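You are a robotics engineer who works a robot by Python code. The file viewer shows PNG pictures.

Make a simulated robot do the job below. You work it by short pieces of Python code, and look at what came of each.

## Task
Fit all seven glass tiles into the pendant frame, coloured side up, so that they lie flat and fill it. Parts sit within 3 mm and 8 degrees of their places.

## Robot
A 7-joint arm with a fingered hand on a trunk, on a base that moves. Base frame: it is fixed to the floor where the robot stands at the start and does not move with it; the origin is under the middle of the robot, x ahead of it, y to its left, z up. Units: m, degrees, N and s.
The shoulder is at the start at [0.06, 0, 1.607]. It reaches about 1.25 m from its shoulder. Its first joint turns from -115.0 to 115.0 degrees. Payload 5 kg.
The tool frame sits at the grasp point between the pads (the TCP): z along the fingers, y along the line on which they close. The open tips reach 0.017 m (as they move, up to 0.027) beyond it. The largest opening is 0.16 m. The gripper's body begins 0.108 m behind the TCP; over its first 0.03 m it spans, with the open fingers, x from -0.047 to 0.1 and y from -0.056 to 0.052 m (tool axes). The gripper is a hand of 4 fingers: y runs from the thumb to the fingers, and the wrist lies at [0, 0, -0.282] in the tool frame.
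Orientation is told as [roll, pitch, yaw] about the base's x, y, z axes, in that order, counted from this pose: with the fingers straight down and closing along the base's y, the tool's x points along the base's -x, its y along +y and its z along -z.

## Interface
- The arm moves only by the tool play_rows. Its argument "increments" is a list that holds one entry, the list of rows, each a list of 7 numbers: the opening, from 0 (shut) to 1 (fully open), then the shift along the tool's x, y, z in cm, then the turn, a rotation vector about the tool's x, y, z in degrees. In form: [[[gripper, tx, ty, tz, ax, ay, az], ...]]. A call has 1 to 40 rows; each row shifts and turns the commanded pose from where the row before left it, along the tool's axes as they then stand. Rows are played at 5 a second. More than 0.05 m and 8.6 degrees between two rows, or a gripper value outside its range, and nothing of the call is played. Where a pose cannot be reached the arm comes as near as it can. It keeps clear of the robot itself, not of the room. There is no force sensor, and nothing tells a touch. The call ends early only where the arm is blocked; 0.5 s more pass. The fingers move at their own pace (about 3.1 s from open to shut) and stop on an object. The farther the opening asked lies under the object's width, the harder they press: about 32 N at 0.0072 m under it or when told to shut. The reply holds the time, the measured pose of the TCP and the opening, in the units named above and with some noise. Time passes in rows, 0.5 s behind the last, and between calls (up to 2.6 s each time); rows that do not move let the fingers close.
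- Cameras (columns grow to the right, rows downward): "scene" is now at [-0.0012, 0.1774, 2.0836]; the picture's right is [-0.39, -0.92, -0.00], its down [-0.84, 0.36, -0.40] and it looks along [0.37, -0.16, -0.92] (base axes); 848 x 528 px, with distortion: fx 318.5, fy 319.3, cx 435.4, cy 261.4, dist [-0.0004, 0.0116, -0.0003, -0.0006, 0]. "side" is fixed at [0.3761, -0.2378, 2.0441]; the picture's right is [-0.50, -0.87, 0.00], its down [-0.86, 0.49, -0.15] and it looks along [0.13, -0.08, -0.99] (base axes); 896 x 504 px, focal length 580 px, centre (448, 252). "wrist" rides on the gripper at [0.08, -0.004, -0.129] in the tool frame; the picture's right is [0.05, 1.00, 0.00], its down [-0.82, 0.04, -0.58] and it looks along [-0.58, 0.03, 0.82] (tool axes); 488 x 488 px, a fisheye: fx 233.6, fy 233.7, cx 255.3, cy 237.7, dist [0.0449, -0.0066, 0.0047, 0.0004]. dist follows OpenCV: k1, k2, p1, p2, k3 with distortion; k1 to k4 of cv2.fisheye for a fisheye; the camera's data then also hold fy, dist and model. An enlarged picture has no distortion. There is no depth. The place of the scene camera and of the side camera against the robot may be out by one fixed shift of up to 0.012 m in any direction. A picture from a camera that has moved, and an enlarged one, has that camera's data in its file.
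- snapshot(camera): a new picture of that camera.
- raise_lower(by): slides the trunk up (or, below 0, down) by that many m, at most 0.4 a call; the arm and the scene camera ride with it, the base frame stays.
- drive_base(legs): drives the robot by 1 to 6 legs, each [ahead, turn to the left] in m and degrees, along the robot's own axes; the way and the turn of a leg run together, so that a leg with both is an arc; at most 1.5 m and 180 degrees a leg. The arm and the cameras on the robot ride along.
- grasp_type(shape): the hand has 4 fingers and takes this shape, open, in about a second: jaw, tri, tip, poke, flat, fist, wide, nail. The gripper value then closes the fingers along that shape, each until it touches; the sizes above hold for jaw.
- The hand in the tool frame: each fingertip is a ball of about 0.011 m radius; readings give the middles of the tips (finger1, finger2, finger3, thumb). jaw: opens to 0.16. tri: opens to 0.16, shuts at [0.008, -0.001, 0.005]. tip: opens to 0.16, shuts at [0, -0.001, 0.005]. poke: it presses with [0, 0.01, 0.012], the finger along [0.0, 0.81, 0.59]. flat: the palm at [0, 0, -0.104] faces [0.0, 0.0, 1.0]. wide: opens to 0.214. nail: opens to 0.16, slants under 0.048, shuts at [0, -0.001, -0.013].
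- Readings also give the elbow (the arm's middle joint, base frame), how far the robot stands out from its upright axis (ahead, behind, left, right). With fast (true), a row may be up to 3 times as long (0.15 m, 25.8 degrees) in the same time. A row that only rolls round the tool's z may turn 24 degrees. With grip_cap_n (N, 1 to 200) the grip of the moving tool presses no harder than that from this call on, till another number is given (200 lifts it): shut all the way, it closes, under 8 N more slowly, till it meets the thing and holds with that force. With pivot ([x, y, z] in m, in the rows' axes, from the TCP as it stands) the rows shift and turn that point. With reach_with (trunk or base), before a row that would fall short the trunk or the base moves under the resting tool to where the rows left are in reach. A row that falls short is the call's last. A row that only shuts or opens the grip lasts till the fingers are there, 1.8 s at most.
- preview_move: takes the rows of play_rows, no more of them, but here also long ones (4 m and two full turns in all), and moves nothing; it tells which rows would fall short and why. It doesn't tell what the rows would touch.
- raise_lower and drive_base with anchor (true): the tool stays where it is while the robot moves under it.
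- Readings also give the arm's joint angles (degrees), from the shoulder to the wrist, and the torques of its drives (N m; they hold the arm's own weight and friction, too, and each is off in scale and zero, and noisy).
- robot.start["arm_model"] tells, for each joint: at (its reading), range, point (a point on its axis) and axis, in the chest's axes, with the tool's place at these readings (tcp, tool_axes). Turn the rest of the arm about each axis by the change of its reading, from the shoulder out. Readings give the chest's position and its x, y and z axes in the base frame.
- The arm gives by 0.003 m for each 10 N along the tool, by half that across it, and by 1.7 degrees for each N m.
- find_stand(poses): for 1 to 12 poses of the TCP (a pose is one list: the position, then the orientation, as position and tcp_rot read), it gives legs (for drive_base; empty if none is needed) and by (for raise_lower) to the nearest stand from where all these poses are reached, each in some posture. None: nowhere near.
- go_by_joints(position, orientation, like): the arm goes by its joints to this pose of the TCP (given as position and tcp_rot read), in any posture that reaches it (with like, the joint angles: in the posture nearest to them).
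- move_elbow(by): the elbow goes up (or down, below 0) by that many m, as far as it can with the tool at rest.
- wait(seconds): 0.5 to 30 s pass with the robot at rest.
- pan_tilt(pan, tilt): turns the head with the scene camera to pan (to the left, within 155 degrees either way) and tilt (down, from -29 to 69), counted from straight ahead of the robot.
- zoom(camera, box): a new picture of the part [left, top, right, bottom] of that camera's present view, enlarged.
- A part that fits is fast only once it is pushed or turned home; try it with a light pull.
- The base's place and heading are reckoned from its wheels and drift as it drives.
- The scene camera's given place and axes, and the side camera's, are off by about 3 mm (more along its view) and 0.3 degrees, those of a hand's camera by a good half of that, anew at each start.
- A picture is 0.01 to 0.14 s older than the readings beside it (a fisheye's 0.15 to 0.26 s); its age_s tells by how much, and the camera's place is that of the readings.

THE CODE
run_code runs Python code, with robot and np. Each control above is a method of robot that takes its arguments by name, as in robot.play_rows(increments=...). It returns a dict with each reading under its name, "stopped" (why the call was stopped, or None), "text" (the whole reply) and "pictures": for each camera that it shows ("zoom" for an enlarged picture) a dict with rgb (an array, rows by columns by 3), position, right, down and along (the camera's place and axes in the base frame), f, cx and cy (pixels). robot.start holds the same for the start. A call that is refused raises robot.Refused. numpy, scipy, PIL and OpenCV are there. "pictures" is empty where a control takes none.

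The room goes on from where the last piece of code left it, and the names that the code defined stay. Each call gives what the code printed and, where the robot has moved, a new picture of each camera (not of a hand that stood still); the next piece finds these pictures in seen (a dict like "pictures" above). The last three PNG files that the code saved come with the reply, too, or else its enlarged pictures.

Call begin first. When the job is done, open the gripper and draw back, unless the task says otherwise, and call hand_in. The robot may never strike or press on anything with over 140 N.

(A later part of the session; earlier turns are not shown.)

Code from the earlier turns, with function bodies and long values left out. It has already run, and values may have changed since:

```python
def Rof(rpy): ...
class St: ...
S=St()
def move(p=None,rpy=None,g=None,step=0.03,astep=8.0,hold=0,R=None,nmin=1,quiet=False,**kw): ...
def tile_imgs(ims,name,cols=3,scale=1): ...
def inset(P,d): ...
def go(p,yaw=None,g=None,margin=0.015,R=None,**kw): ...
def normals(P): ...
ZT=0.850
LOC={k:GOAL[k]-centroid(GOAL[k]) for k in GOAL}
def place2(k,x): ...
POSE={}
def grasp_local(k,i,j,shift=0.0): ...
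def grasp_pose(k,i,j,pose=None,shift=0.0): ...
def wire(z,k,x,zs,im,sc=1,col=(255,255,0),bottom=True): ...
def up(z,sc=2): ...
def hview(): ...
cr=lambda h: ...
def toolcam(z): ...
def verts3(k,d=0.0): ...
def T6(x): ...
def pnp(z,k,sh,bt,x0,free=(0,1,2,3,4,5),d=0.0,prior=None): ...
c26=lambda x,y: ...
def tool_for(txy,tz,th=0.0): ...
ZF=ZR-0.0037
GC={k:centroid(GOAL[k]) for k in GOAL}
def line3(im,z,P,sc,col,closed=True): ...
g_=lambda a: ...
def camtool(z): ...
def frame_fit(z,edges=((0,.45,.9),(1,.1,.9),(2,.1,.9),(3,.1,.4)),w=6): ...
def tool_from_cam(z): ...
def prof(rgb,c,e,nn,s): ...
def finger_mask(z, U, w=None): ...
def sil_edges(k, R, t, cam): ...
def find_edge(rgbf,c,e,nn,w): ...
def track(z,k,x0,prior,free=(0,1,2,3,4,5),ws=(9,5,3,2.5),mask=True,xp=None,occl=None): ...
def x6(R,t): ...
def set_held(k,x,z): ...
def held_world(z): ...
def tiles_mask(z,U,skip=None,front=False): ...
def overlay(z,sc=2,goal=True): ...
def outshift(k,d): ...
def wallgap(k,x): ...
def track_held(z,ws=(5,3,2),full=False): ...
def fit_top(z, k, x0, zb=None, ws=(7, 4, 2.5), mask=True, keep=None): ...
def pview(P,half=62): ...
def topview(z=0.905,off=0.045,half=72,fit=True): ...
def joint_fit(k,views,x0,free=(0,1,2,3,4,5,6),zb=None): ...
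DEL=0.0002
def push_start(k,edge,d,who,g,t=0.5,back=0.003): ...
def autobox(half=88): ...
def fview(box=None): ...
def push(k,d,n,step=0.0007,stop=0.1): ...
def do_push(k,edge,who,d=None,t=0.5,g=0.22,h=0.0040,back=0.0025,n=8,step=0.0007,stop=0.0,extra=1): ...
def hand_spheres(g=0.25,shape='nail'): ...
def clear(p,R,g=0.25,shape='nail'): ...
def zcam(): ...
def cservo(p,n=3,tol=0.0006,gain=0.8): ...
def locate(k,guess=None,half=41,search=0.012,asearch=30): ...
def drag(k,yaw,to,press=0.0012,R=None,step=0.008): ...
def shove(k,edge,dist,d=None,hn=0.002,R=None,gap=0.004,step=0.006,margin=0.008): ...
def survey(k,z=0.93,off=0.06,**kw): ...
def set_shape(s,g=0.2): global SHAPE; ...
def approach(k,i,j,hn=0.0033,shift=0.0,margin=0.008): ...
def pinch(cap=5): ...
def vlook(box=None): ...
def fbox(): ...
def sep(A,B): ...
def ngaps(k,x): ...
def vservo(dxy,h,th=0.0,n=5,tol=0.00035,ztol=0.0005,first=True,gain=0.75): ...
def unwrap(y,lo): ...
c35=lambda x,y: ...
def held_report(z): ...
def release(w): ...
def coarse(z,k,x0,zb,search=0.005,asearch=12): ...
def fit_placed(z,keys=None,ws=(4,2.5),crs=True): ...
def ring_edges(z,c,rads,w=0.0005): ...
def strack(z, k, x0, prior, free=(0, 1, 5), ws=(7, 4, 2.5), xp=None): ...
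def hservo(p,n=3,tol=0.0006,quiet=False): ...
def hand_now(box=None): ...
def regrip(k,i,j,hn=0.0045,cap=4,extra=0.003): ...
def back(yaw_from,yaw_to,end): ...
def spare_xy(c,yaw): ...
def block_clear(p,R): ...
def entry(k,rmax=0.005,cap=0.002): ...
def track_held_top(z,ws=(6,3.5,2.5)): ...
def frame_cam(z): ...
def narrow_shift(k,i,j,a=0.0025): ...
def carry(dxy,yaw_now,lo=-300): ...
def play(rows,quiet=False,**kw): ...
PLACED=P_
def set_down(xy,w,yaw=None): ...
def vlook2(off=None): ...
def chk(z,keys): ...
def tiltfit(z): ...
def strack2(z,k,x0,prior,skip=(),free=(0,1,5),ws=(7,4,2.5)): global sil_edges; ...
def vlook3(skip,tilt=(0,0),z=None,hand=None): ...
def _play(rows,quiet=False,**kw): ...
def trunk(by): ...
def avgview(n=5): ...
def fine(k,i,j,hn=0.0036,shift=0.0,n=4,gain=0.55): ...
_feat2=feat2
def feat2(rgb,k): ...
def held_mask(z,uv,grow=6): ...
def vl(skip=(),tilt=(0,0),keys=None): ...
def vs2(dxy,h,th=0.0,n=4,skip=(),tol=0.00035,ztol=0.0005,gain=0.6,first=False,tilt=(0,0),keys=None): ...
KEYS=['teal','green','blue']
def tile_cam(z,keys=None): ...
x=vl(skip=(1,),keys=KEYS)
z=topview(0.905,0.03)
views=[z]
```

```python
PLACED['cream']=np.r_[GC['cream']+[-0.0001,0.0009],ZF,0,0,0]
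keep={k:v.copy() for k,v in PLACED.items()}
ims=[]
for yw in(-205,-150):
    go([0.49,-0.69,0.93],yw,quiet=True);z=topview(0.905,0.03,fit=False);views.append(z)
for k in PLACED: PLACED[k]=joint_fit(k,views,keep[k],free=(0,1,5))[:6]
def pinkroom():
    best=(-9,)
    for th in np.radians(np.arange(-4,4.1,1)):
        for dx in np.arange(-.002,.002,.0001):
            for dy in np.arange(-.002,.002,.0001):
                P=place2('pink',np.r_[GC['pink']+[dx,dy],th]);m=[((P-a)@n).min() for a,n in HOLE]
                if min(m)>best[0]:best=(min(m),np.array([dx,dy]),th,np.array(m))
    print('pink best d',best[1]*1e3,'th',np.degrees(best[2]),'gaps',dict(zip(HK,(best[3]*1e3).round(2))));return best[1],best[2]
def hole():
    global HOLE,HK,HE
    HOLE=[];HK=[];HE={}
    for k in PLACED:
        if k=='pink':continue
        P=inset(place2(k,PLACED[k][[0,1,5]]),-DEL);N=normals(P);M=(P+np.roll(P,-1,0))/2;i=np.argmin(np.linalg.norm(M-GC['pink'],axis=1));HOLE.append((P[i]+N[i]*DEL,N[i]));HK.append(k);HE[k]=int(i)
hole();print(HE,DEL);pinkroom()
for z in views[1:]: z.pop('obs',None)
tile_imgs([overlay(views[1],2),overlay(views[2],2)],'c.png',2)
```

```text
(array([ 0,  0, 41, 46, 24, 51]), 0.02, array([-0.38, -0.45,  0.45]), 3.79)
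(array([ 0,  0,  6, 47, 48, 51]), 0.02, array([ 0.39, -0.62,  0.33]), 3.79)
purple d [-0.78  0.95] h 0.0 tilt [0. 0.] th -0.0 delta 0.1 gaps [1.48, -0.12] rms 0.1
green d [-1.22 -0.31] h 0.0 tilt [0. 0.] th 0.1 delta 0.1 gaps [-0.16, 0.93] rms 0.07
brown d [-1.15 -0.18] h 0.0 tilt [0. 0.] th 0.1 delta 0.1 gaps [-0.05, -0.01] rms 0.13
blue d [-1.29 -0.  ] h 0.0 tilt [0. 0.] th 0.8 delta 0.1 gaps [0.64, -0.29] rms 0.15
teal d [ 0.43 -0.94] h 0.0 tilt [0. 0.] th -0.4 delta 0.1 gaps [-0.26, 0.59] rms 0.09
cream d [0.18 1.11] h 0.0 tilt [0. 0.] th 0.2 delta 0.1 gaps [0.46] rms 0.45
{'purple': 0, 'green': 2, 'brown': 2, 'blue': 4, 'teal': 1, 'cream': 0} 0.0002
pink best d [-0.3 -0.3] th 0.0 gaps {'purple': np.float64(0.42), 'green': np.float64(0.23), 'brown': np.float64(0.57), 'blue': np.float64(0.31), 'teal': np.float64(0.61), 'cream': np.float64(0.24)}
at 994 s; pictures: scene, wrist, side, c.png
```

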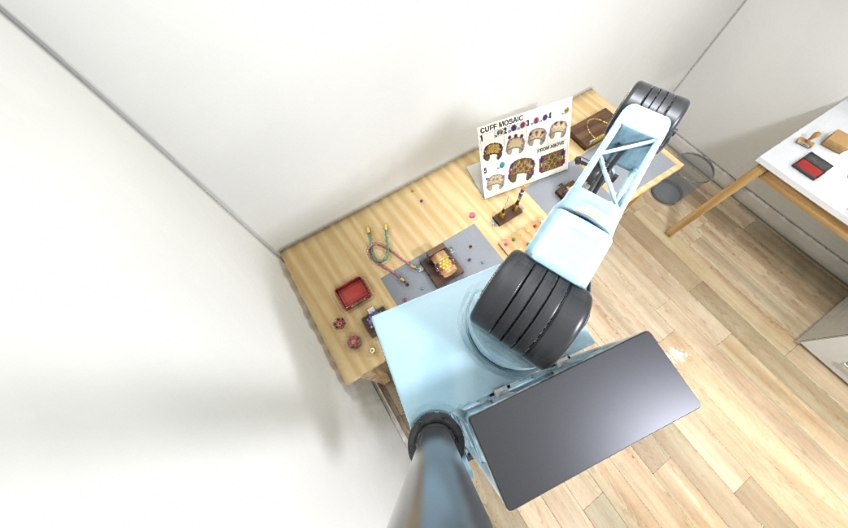

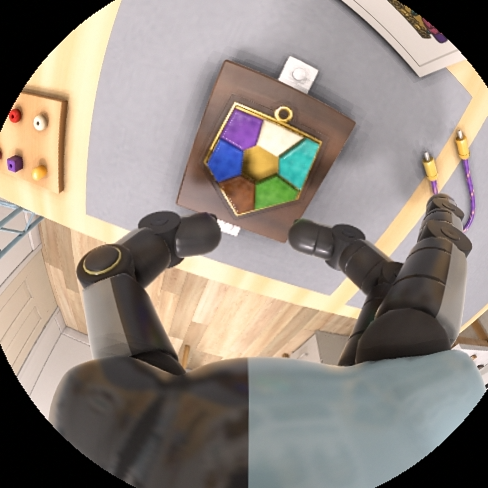

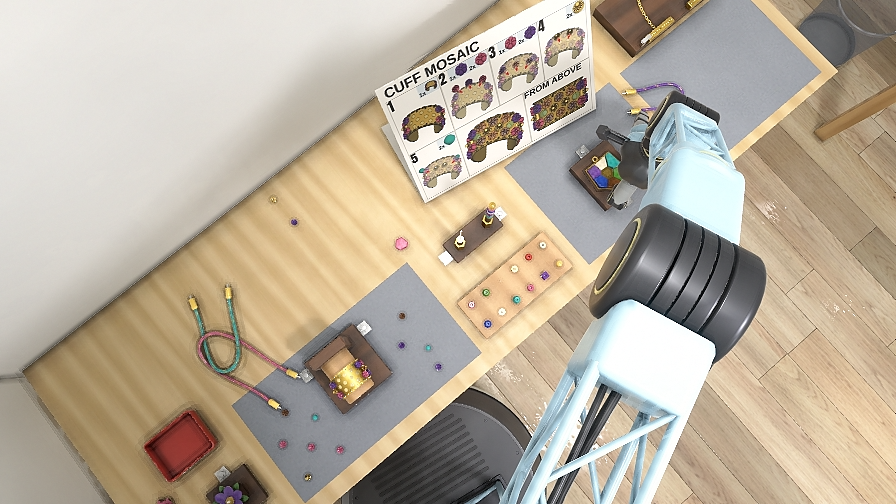

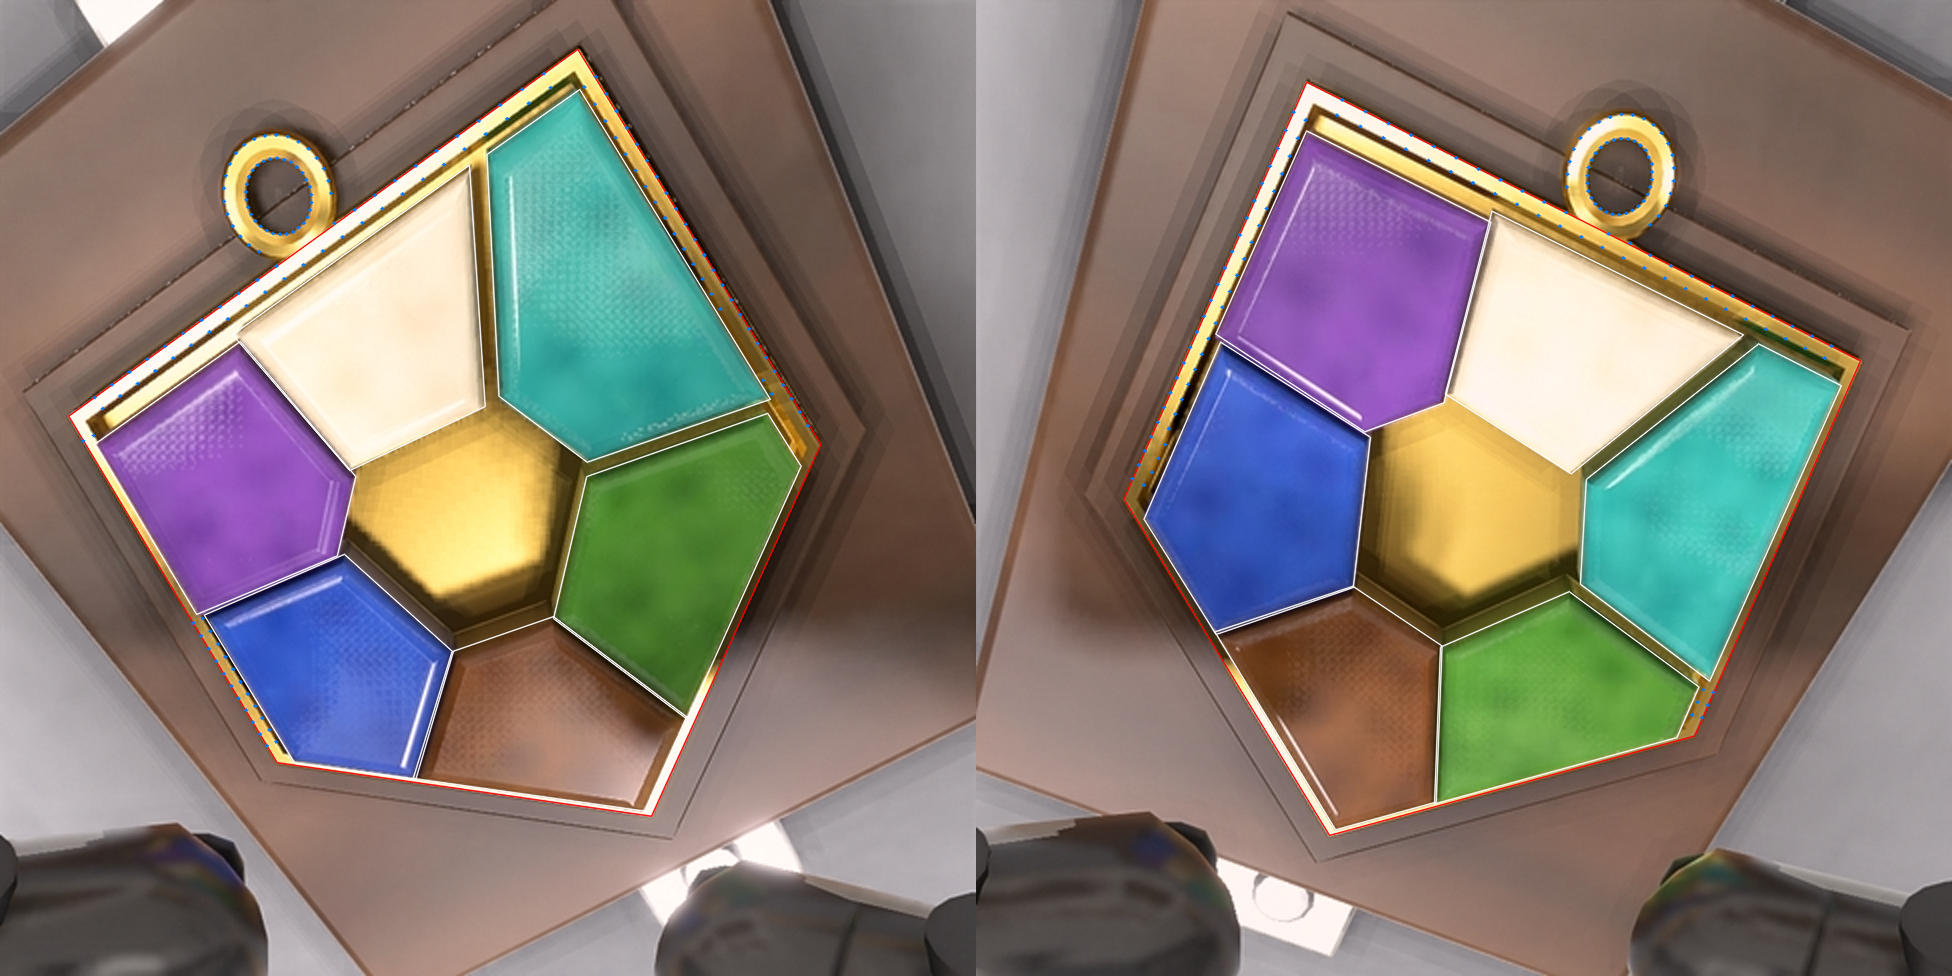

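```python
for k in('purple','cream','blue'):
    dd=-normals(place2(k,PLACED[k][[0,1,5]]))[HE[k]];c,yaw,d=push_start(k,HE[k],dd,'finger',0.22,0.5,0.0025);R=Rof([0,0,yaw]);print(k,d,c,yaw,{a:round(b,3) for a,b in clear(np.r_[c,ZF+0.004],R).items()})
go([0.50,-0.69,0.93],-230,quiet=True)
z=do_push('purple',HE['purple'],'finger',h=0.0048,n=7,stop=0.15)
tile_imgs([overlay(z,2)],'c.png',1)
```

```text
purple [0.6129 0.7901] [ 0.5236 -0.6626] 142.19742291820694 {'post': np.float64(0.152), 'cuff': np.float64(0.516), 'card': np.float64(0.085), 'wall': np.float64(0.346), 'beads': np.float64(0.117)}
cream [0.9992 0.0404] [ 0.5354 -0.6867] 92.31381038298373 {'post': np.float64(0.204), 'cuff': np.float64(0.546), 'card': np.float64(0.055), 'wall': np.float64(0.336), 'beads': np.float64(0.12)}
blue [-0.4176  0.9086] [ 0.4935 -0.662 ] -155.31459394244652 {'post': np.float64(0.148), 'cuff': np.float64(0.491), 'card': np.float64(0.072), 'wall': np.float64(0.352), 'beads': np.float64(0.078)}
push yaw 142
  hand err [-0.54  0.14  9.13] (array([ 0,  0, 29, 16,  6, 50]), 0.03, array([-1.24, -2.33, -0.53]), 3.75)
  hand err [0.77 0.27 0.46] (array([ 0,  0, 24, 16,  2, 49]), 0.04, array([-0.72, -2.4 ,  0.13]), 3.49)
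  hand err [ 0.5  -0.88  0.58] (array([ 0,  0, 20, 16,  2, 50]), 0.02, array([-2.2 , -2.06,  0.23]), 3.43)
  hand [3.19 5.29 5.18] 0.0351 purple d [-0.39  0.9 ] th 0.7 gaps [0.98, -0.18] {'blue': 0.66, 'cream': -0.36} [-0.31, -0.1, 0.09, -0.1, 0.09]
  hand [3.22 5.29 5.19] 0.0351 purple d [-0.39  0.92] th 0.7 gaps [0.98, -0.19] {'blue': 0.65, 'cream': -0.34} [-0.31, -0.12, 0.09, -0.1, 0.1]
  hand [4.   6.11 5.38] 0.0355 purple d [-0.25  0.93] th 0.8 gaps [0.83, -0.2] {'blue': 0.8, 'cream': -0.38} [None, -0.1, 0.1, -0.11, 0.12]
  hand [4.27 6.5  5.66] 0.0348 purple d [-0.17  0.79] th 0.9 gaps [0.76, -0.08] {'blue': 0.85, 'cream': -0.55} [None, -0.14, 0.08, -0.13, 0.09]
  hand [5.2  7.23 6.22] 0.035 purple d [-0.19  0.89] th 0.7 gaps [0.79, -0.15] {'blue': 0.86, 'cream': -0.43} [None, -0.11, 0.09, -0.08, 0.22]
  hand [5.19 7.69 5.96] 0.0358 purple d [-0.15  0.71] th 0.9 gaps [0.75, 0.01] {'blue': 0.88, 'cream': -0.64} [None, -0.17, 0.07, -0.11, 0.11]
  hand [5.5  7.6  5.47] 0.0352 purple d [-0.13  0.71] th 0.9 gaps [0.74, 0.0] {'blue': 0.88, 'cream': -0.65} [None, -0.18, 0.06, -0.1, 0.11]
at 1012 s; pictures: scene, wrist, side, c.png
```

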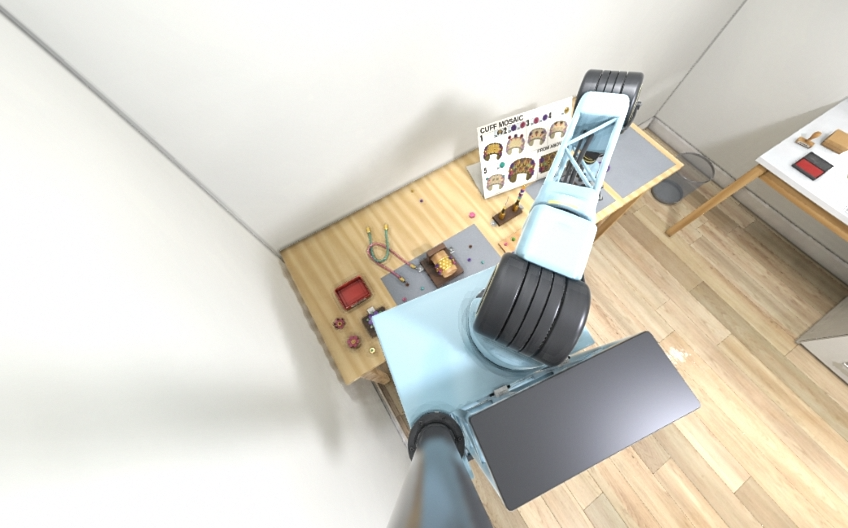

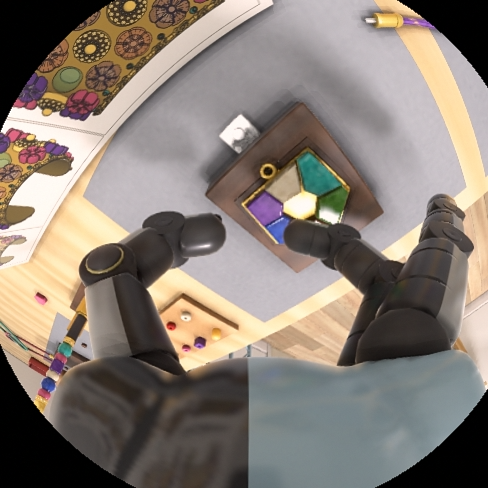

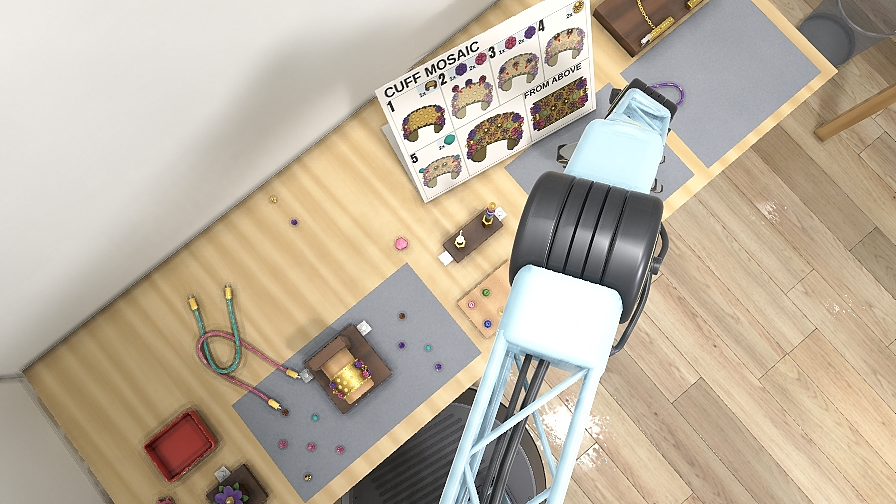

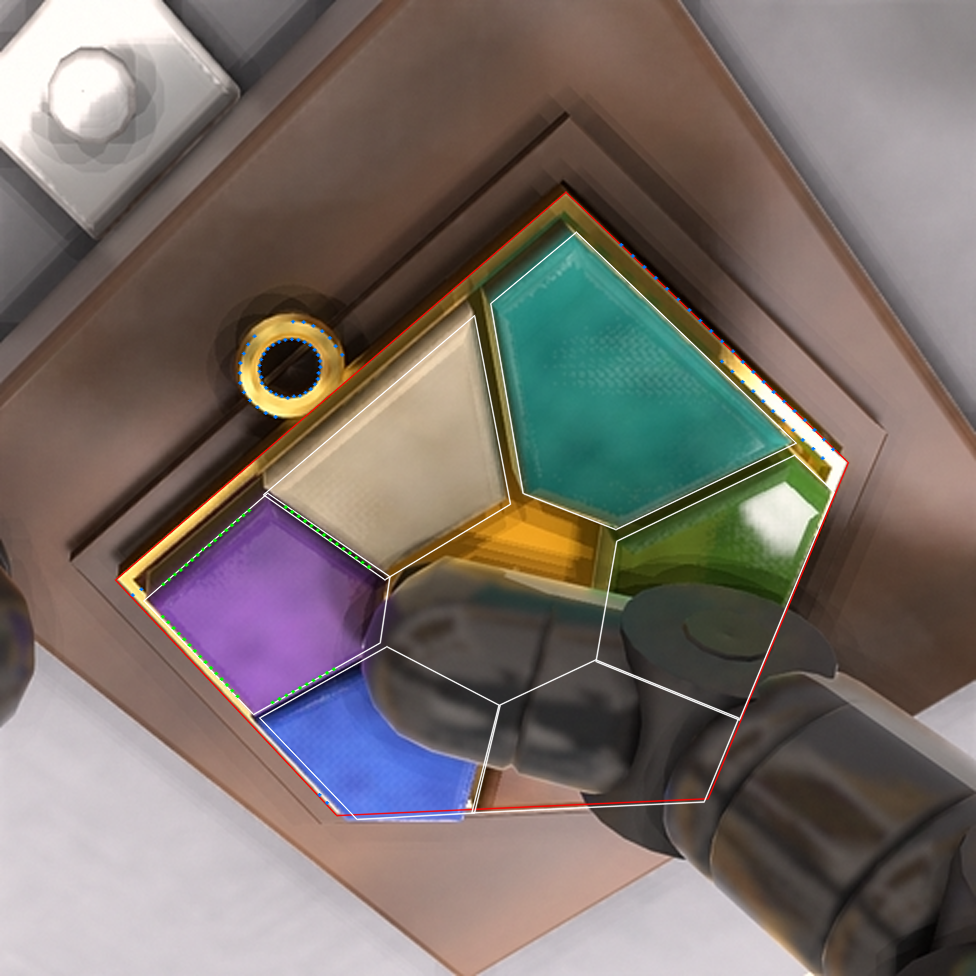

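```python
def ring(yaws,keys=None,full=False):
    global views
    views=[]
    for yw in yaws:
        go([0.495,-0.69,0.925],yw,quiet=True,margin=0.008);views.append(topview(0.905,0.03,fit=False))
    for k in (keys or list(PLACED)):
        for it in range(2):
            import io,contextlib
            with contextlib.redirect_stdout(io.StringIO() if it==0 else __import__('sys').stdout): PLACED[k]=joint_fit(k,views,PLACED[k],free=(0,1,5))[:6]
    if full:
        for k in PLACED: joint_fit(k,views,PLACED[k])
feat2=_feat2
ring((-215,-155));hole();pinkroom()
tile_imgs([overlay(views[0],2),overlay(views[1],2)],'c.png',2)
```

```text
(array([ 0,  0, 43, 48, 10, 51]), 0.02, array([ 0.33, -1.13, -0.57]), 3.74)
(array([ 0,  0,  3, 48, 48, 51]), 0.02, array([-0.39, -1.55,  0.31]), 3.6)
purple d [-0.11  0.98] h 0.0 tilt [0. 0.] th -0.0 delta 0.1 gaps [0.82, -0.11] rms 0.09
green d [-1.14 -0.31] h 0.0 tilt [0. 0.] th 0.2 delta 0.1 gaps [-0.15, 0.9] rms 0.07
brown d [-1.08 -0.18] h 0.0 tilt [0. 0.] th 0.1 delta 0.1 gaps [0.01, 0.03] rms 0.09
blue d [-0.65  0.24] h 0.0 tilt [0. 0.] th 0.4 delta 0.1 gaps [0.5, 0.16] rms 0.13
teal d [ 0.51 -0.94] h 0.0 tilt [0. 0.] th -0.1 delta 0.1 gaps [-0.2, 0.52] rms 0.07
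cream d [0.7  0.66] h 0.0 tilt [0. 0.] th 0.2 delta 0.1 gaps [0.02] rms 0.21
pink best d [ 0.  -0.2] th 0.0 gaps {'purple': np.float64(0.6), 'green': np.float64(0.41), 'brown': np.float64(0.8), 'blue': np.float64(0.34), 'teal': np.float64(0.62), 'cream': np.float64(0.43)}
at 1019 s; pictures: scene, wrist, side, c.png
```

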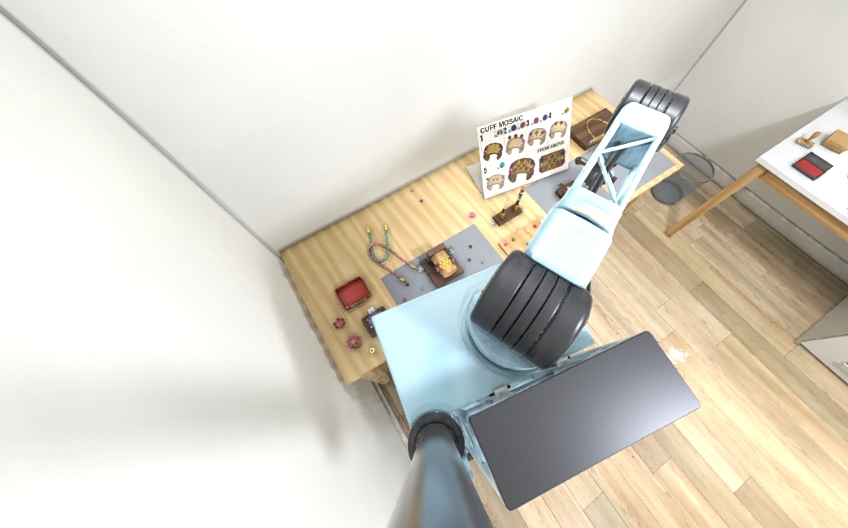

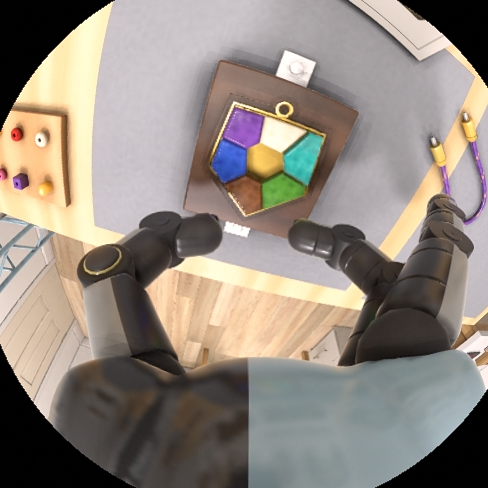

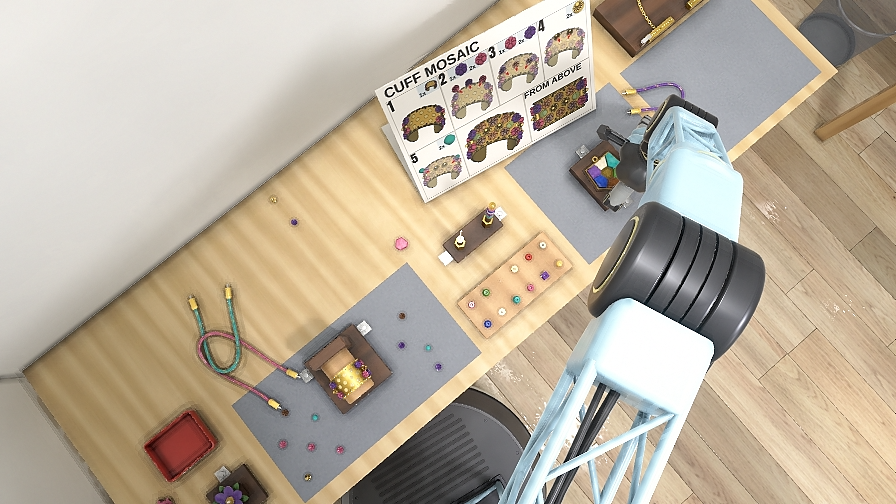

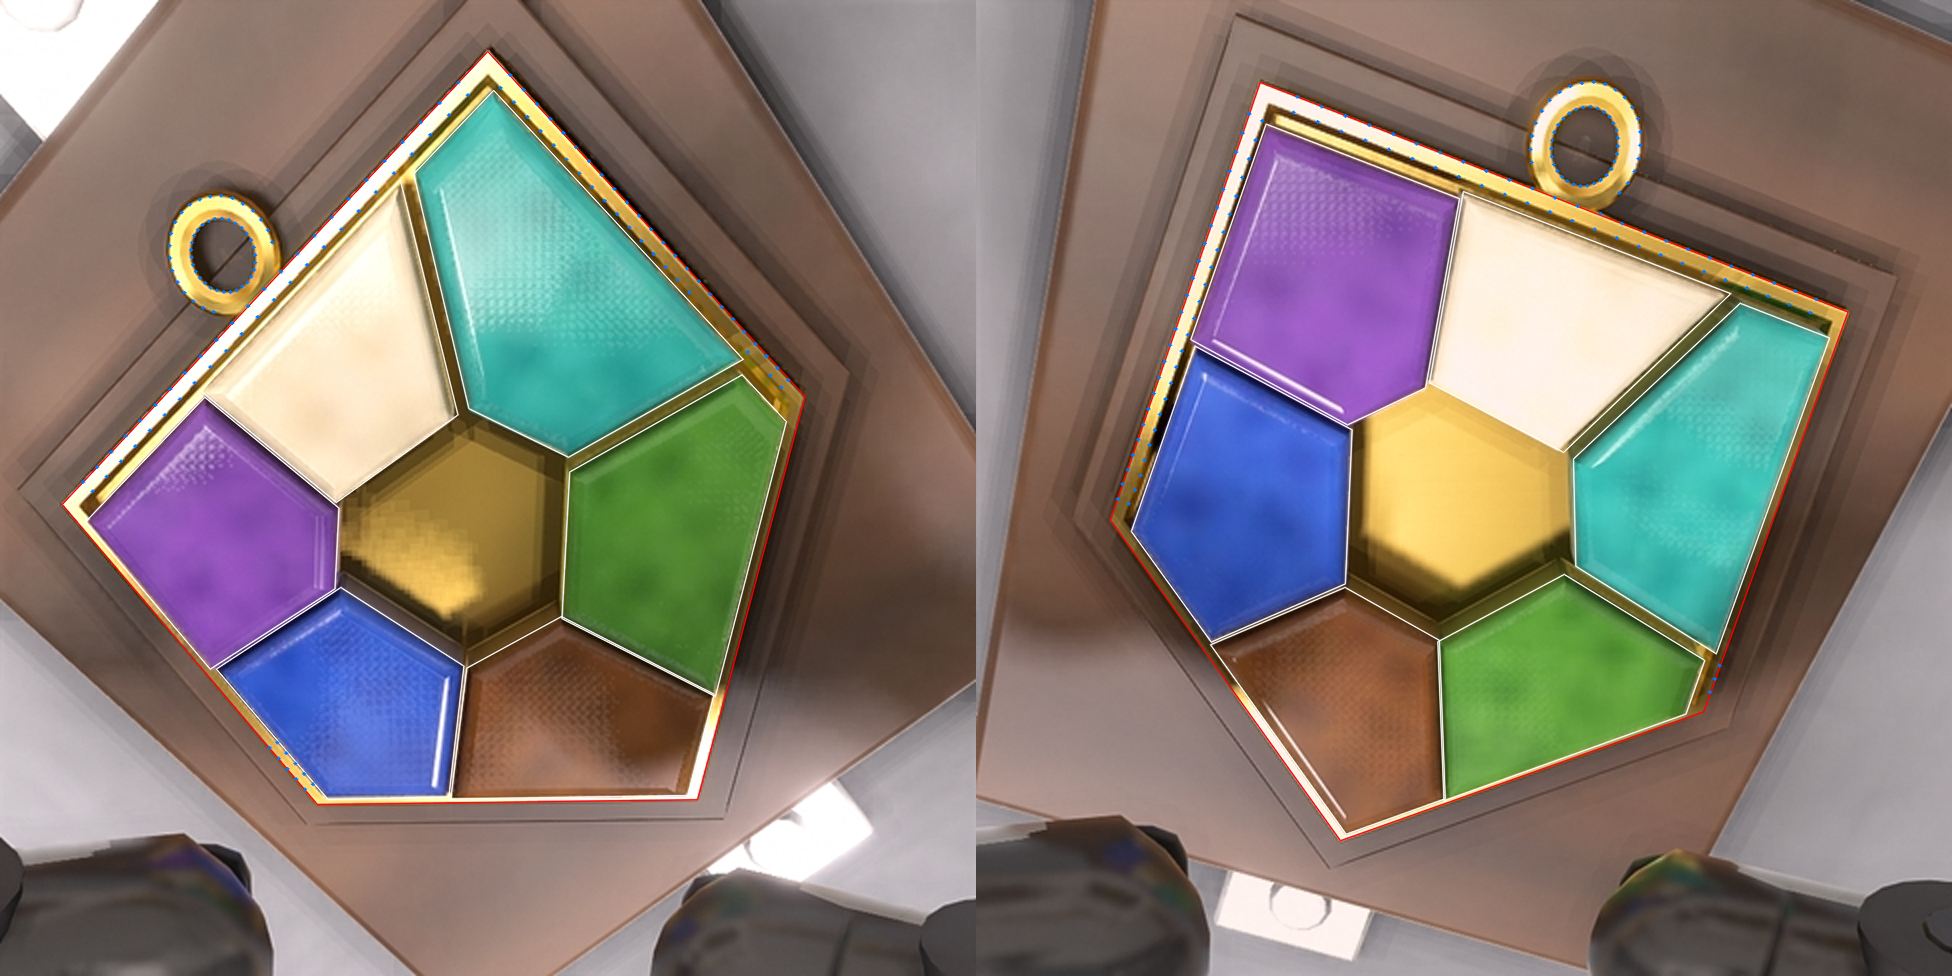

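```python
z=do_push('blue',HE['blue'],'finger',h=0.0048,n=6,stop=0.05)
im=overlay(z,2)
ring((-155,-215));hole();pinkroom()
tile_imgs([im,overlay(views[1],2)],'c.png',2)
```

```text
push yaw -156
  hand err [1.22 0.23 8.25] (array([ 0,  0,  0, 14, 24, 49]), 0.02, array([ 0.27, -0.84, -0.05]), 3.83)
  hand err [-0.05  0.39  0.7 ] (array([ 0,  0,  0, 14, 24, 48]), 0.02, array([ 0.09, -0.2 ,  1.01]), 3.78)
  hand err [-0.09  0.36  0.75] (array([ 0,  0,  0, 14, 24, 47]), 0.02, array([ 0.06, -0.33,  0.95]), 3.75)
  hand [-2.64  7.58  4.9 ] 0.0349 blue d [-0.55  0.29] th 1.3 gaps [0.26, 0.16] {'purple': 0.03, 'brown': 0.21} [0.01, 0.31, -0.13, 0.51, 0.11]
  hand [-2.65  7.54  4.91] 0.0349 blue d [-0.54  0.29] th 1.1 gaps [0.3, 0.18] {'purple': 0.04, 'brown': 0.25} [-0.01, 0.42, -0.12, 0.31, 0.07]
  hand [-3.16  8.5   4.36] 0.0349 blue d [-0.46  0.32] th 1.3 gaps [0.23, 0.22] {'purple': -0.06, 'brown': 0.29} [-0.02, 0.47, -0.12, 0.52, None]
  hand [-3.18  8.52  4.33] 0.0349 blue d [-0.49  0.38] th 2.2 gaps [-0.03, 0.1] {'purple': -0.13, 'brown': 0.15} [0.04, 0.16, -0.16, 0.49, None]
  hand [-3.48  9.74  5.77] 0.0349 blue d [-0.66  0.35] th 1.2 gaps [0.23, 0.05] {'purple': 0.15, 'brown': 0.21} [0.0, 0.39, -0.1, 0.11, None]
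  hand [-3.84 10.05  4.61] 0.035 blue d [-0.63  0.89] th 1.3 gaps [-0.34, -0.22] {'purple': 0.11, 'brown': 0.64} [-0.02, 0.69, -0.1, 0.51, None]
(array([ 0,  0,  4, 47, 35, 51]), 0.02, array([-1.18, -0.53,  1.03]), 3.7)
(array([ 0,  0, 42, 48,  0, 51]), 0.02, array([-0.72, -1.92,  0.23]), 3.67)
purple d [-0.12  0.96] h 0.0 tilt [0. 0.] th 0.2 delta 0.1 gaps [0.81, -0.11] rms 0.11
green d [-1.14 -0.33] h 0.0 tilt [0. 0.] th 0.2 delta 0.1 gaps [-0.17, 0.89] rms 0.08
brown d [-1.07 -0.21] h 0.0 tilt [0. 0.] th 0.1 delta 0.1 gaps [0.03, 0.02] rms 0.11
blue d [-0.77  0.87] h 0.0 tilt [0. 0.] th 0.6 delta 0.1 gaps [-0.17, -0.27] rms 0.18
teal d [ 0.51 -0.96] h 0.0 tilt [0. 0.] th -0.1 delta 0.1 gaps [-0.23, 0.53] rms 0.08
cream d [0.71 0.64] h 0.0 tilt [0. 0.] th 0.1 delta 0.1 gaps [0.03] rms 0.22
pink best d [-0.2  0. ] th 0.0 gaps {'purple': np.float64(0.53), 'green': np.float64(0.49), 'brown': np.float64(0.58), 'blue': np.float64(0.68), 'teal': np.float64(0.91), 'cream': np.float64(0.64)}
at 1040 s; pictures: scene, wrist, side, c.png
```

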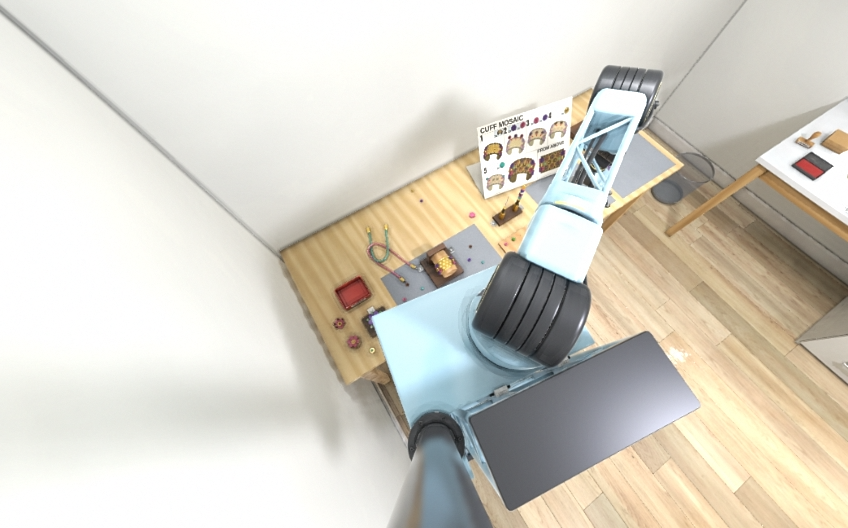

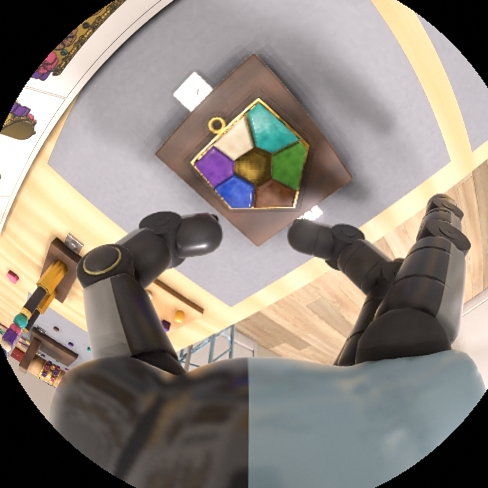

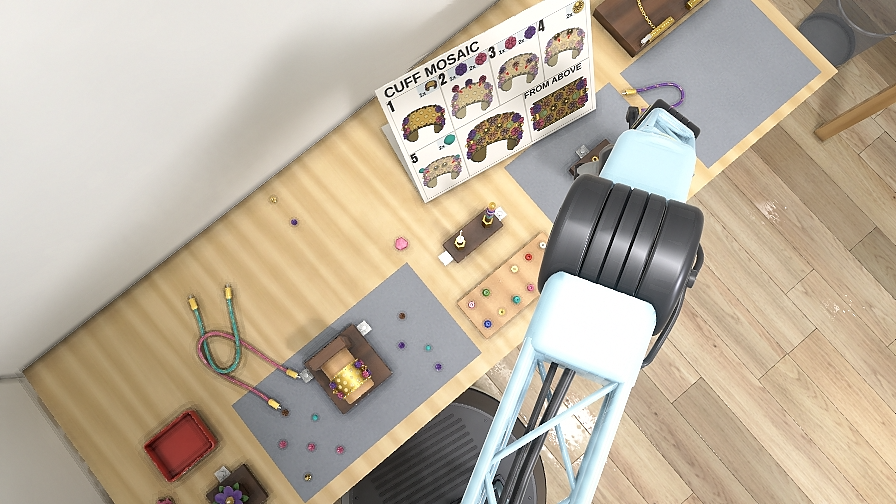

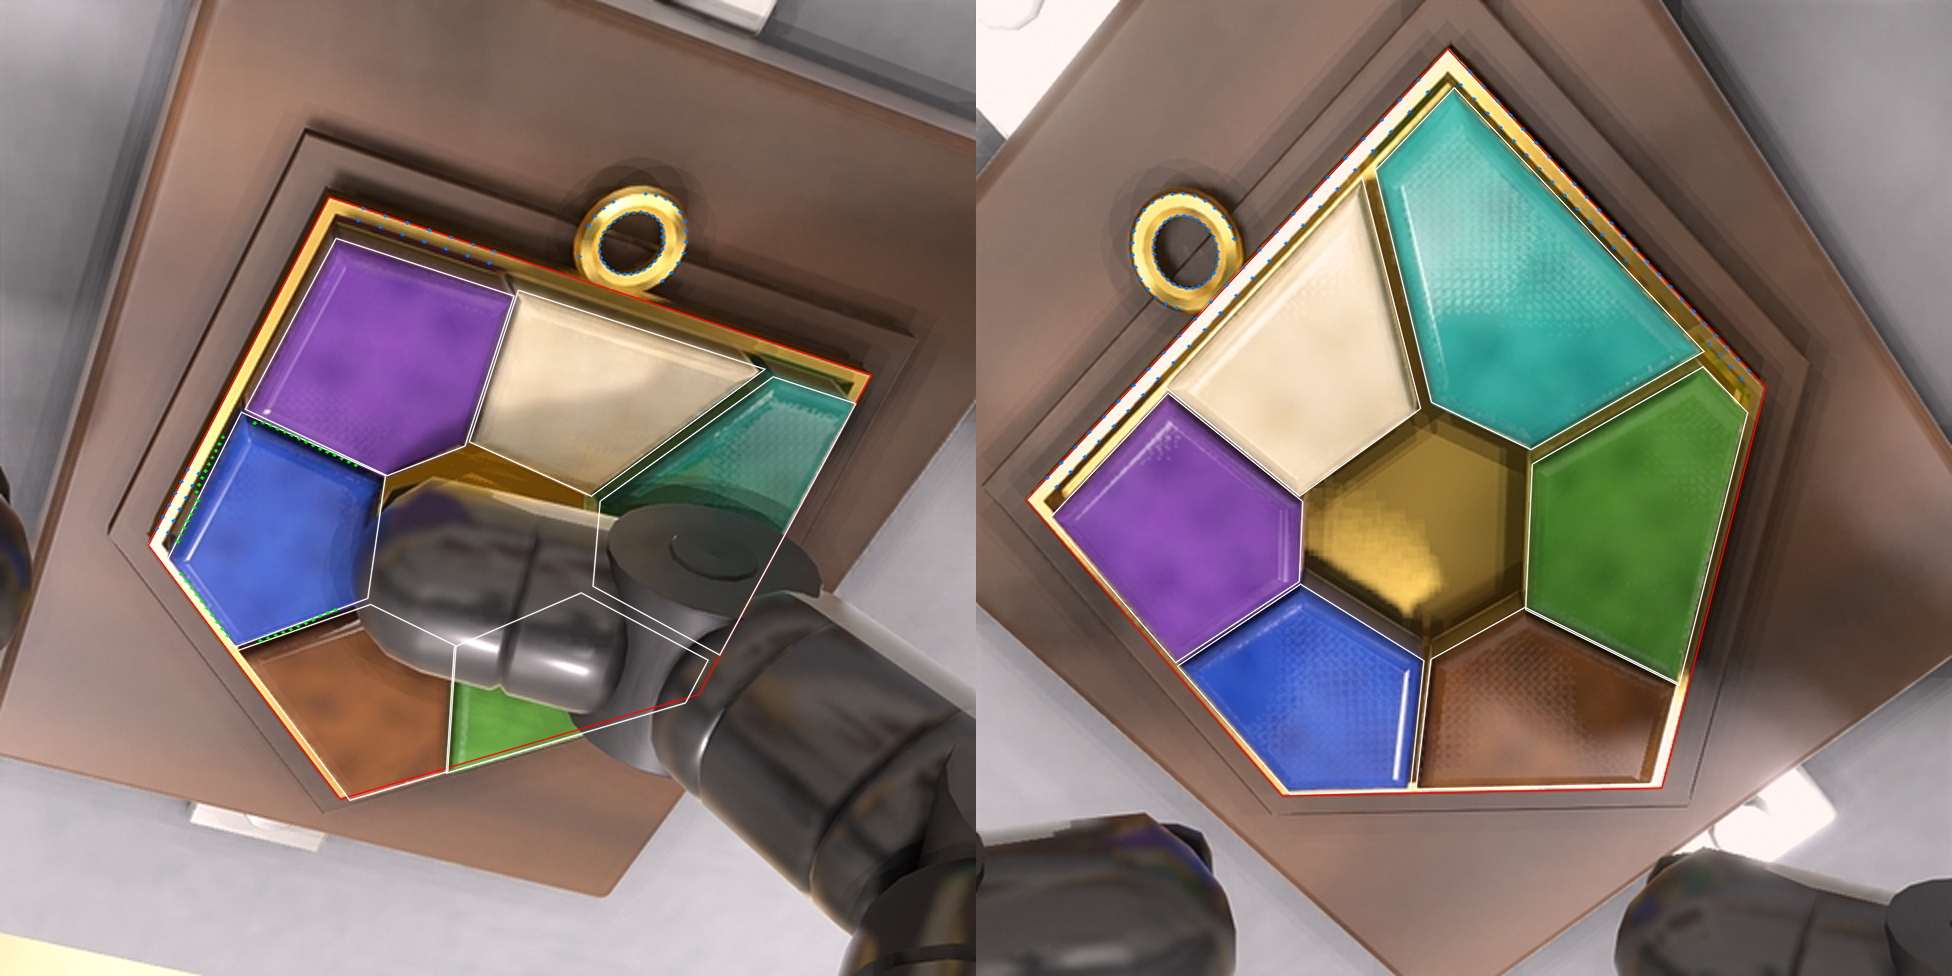

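```python
back(-215,-91,[0.58,-0.20,1.0])
im=survey('pink',z=0.93,off=0.0,search=0.006,asearch=12)
zz=pview(np.r_[POSE['pink'][:2],ZT+0.004],41)
for a in range(6):
    x0=np.r_[POSE['pink'][:2],ZT,0,0,POSE['pink'][2]+a*np.pi/3];x,obs,e=fit_top(zz,'pink',x0,zb=ZT,ws=(25,14,8,4));print(a,np.degrees(x[5]).round(1),len(obs),e)
P=LOC['pink'];print((np.linalg.norm(np.roll(P,-1,0)-P,axis=1)*1e3).round(1));N=normals(P)
for i in range(6):
    j=(i+3)%6;c,yaw,w=grasp_pose('pink',i,j);c2,yaw2,_=grasp_pose('pink',i,j,np.r_[GC['pink'],0]);R=Rof([0,0,yaw]);R2_=Rof([0,0,yaw2])
    print((i,j),'wedge',np.degrees(np.arccos(-N[i]@N[j])).round(1),'w',round(w*1e3,1),(np.array(grasp_local('pink',i,j)[3])*1e3).round(1),'pick',round(yaw),spare_xy(c,yaw),round(min(clear(np.r_[c,0.854],R).values()),3),'place',round(yaw2),round(min(clear(np.r_[c2,0.88],R2_).values()),3),block_clear(np.r_[c2,0.881],R2_))
tile_imgs([im],'c.png',1)
```

```text
pink at [ 0.5947 -0.2484] 178.6 [0.03, 0.02, 0.04, 0.1, -0.05, 0.08] 47.7
0 178.5 94 [0.02, 0.0, 0.02, 0.07, -0.07, 0.06]
1 242.8 51 [-0.54, 0.47, None, -0.03, 0.06, 0.46]
2 301.9 82 [0.39, 0.13, -0.64, -0.01, 0.59, -0.03]
3 356.1 61 [0.17, 0.01, None, 0.03, 0.13, None]
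4 415.6 77 [0.04, 0.63, -0.0, -0.4, 0.23, -0.04]
5 472.5 54 [0.03, 0.44, None, 0.12, 0.13, None]
[11.6 15.9  8.9 16.7 12.4 16.2]
(0, 3) wedge 9.7 w 23.7 [ 0.  -6.   5.6] pick -153 [[0.626, -0.373], [0.614, -0.351], [0.679, -0.346], [0.667, -0.323]] -0.015 place 29 0.037 0.026
(1, 4) wedge 4.2 w 22.8 [ 0.  -7.   5.4] pick -91 [[0.72, -0.282], [0.695, -0.281], [0.722, -0.222], [0.697, -0.221]] 0.034 place 90 0.083 0.0268
(2, 5) wedge 5.2 w 24.2 [-0.6 -5.1  3.8] pick -37 [[0.694, -0.167], [0.679, -0.187], [0.646, -0.131], [0.631, -0.151]] 0.008 place 145 0.104 0.0241
(3, 0) wedge 9.7 w 23.7 [ 0.  -5.6  6. ] pick 27 [[0.563, -0.122], [0.575, -0.145], [0.51, -0.15], [0.522, -0.172]] 0.031 place -151 0.059 0.0256
(4, 1) wedge 4.2 w 22.8 [ 0.  -5.4  7. ] pick 89 [[0.47, -0.215], [0.495, -0.216], [0.469, -0.275], [0.494, -0.276]] 0.022 place -90 0.021 0.0266
(5, 2) wedge 5.2 w 24.2 [ 0.6 -3.8  5.1] pick 143 [[0.496, -0.333], [0.511, -0.312], [0.544, -0.368], [0.559, -0.348]] -0.018 place -35 0.046 0.0255
at 1051 s; pictures: scene, wrist, side, c.png
```

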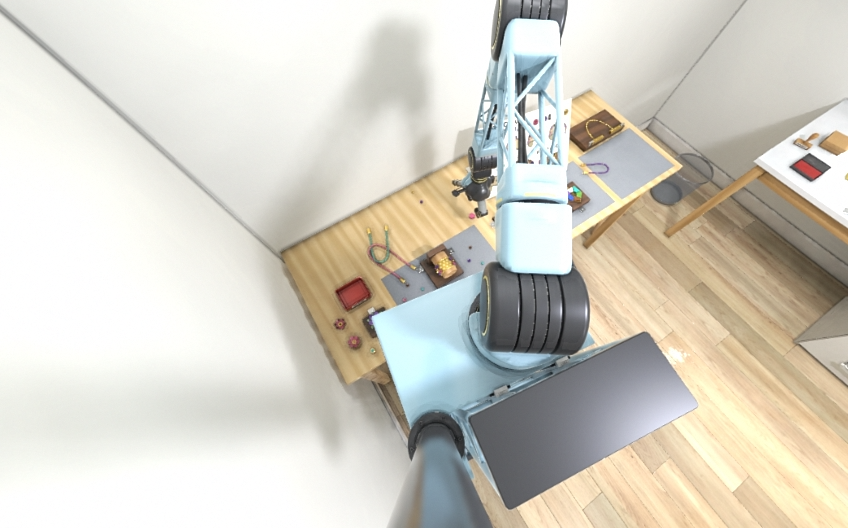

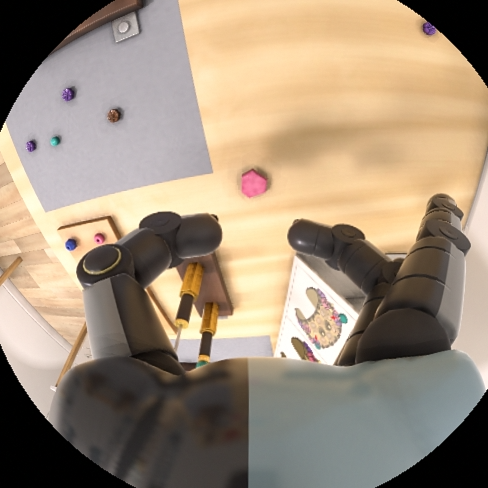

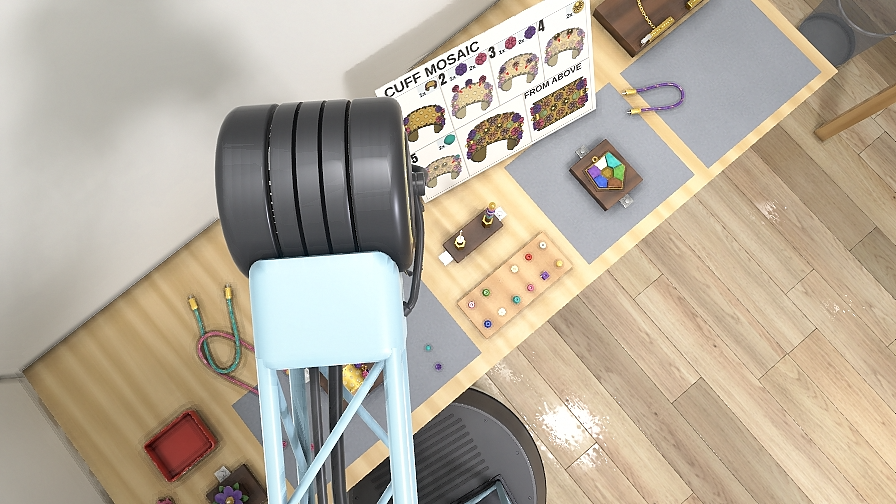

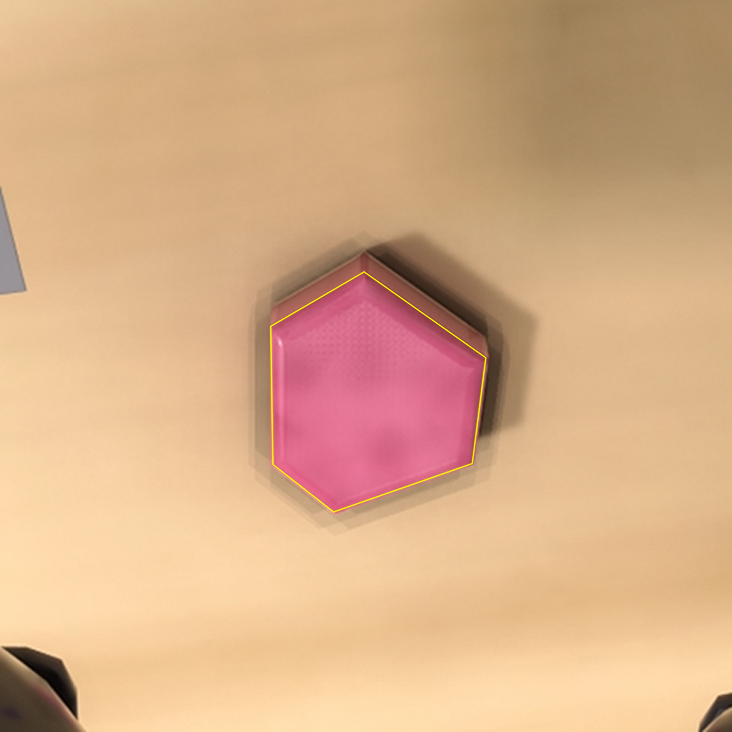

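```python
im=approach('pink',1,4,hn=0.0042,shift=-0.0004);print(S.hz)
im=fine('pink',1,4,hn=0.0042,shift=-0.0004);print(S.hz);tile_imgs([im],'c.png',1)
```

```text
grasp pink [ 0.5961 -0.2489] -91.4 22.8
  err [ 0.79 -2.37 10.95] -0.2 [0.02, -0.11, 0.04, -0.02, -0.21, 0.0]
  err [ 0.17 -0.15  1.6 ] -0.3 [0.09, -0.08, 0.13, 0.08, -0.17, 0.05]
  err [ 0.32 -0.3  -0.29] -0.3 [0.08, -0.08, 0.13, 0.07, -0.18, 0.04]
0.003910824280757397
  err [ 0.36 -0.32 -0.29] [0.08, -0.08, 0.13, 0.08, -0.18, 0.04]
0.003910927654696583
at 1056 s; pictures: scene, wrist, side, c.png
```

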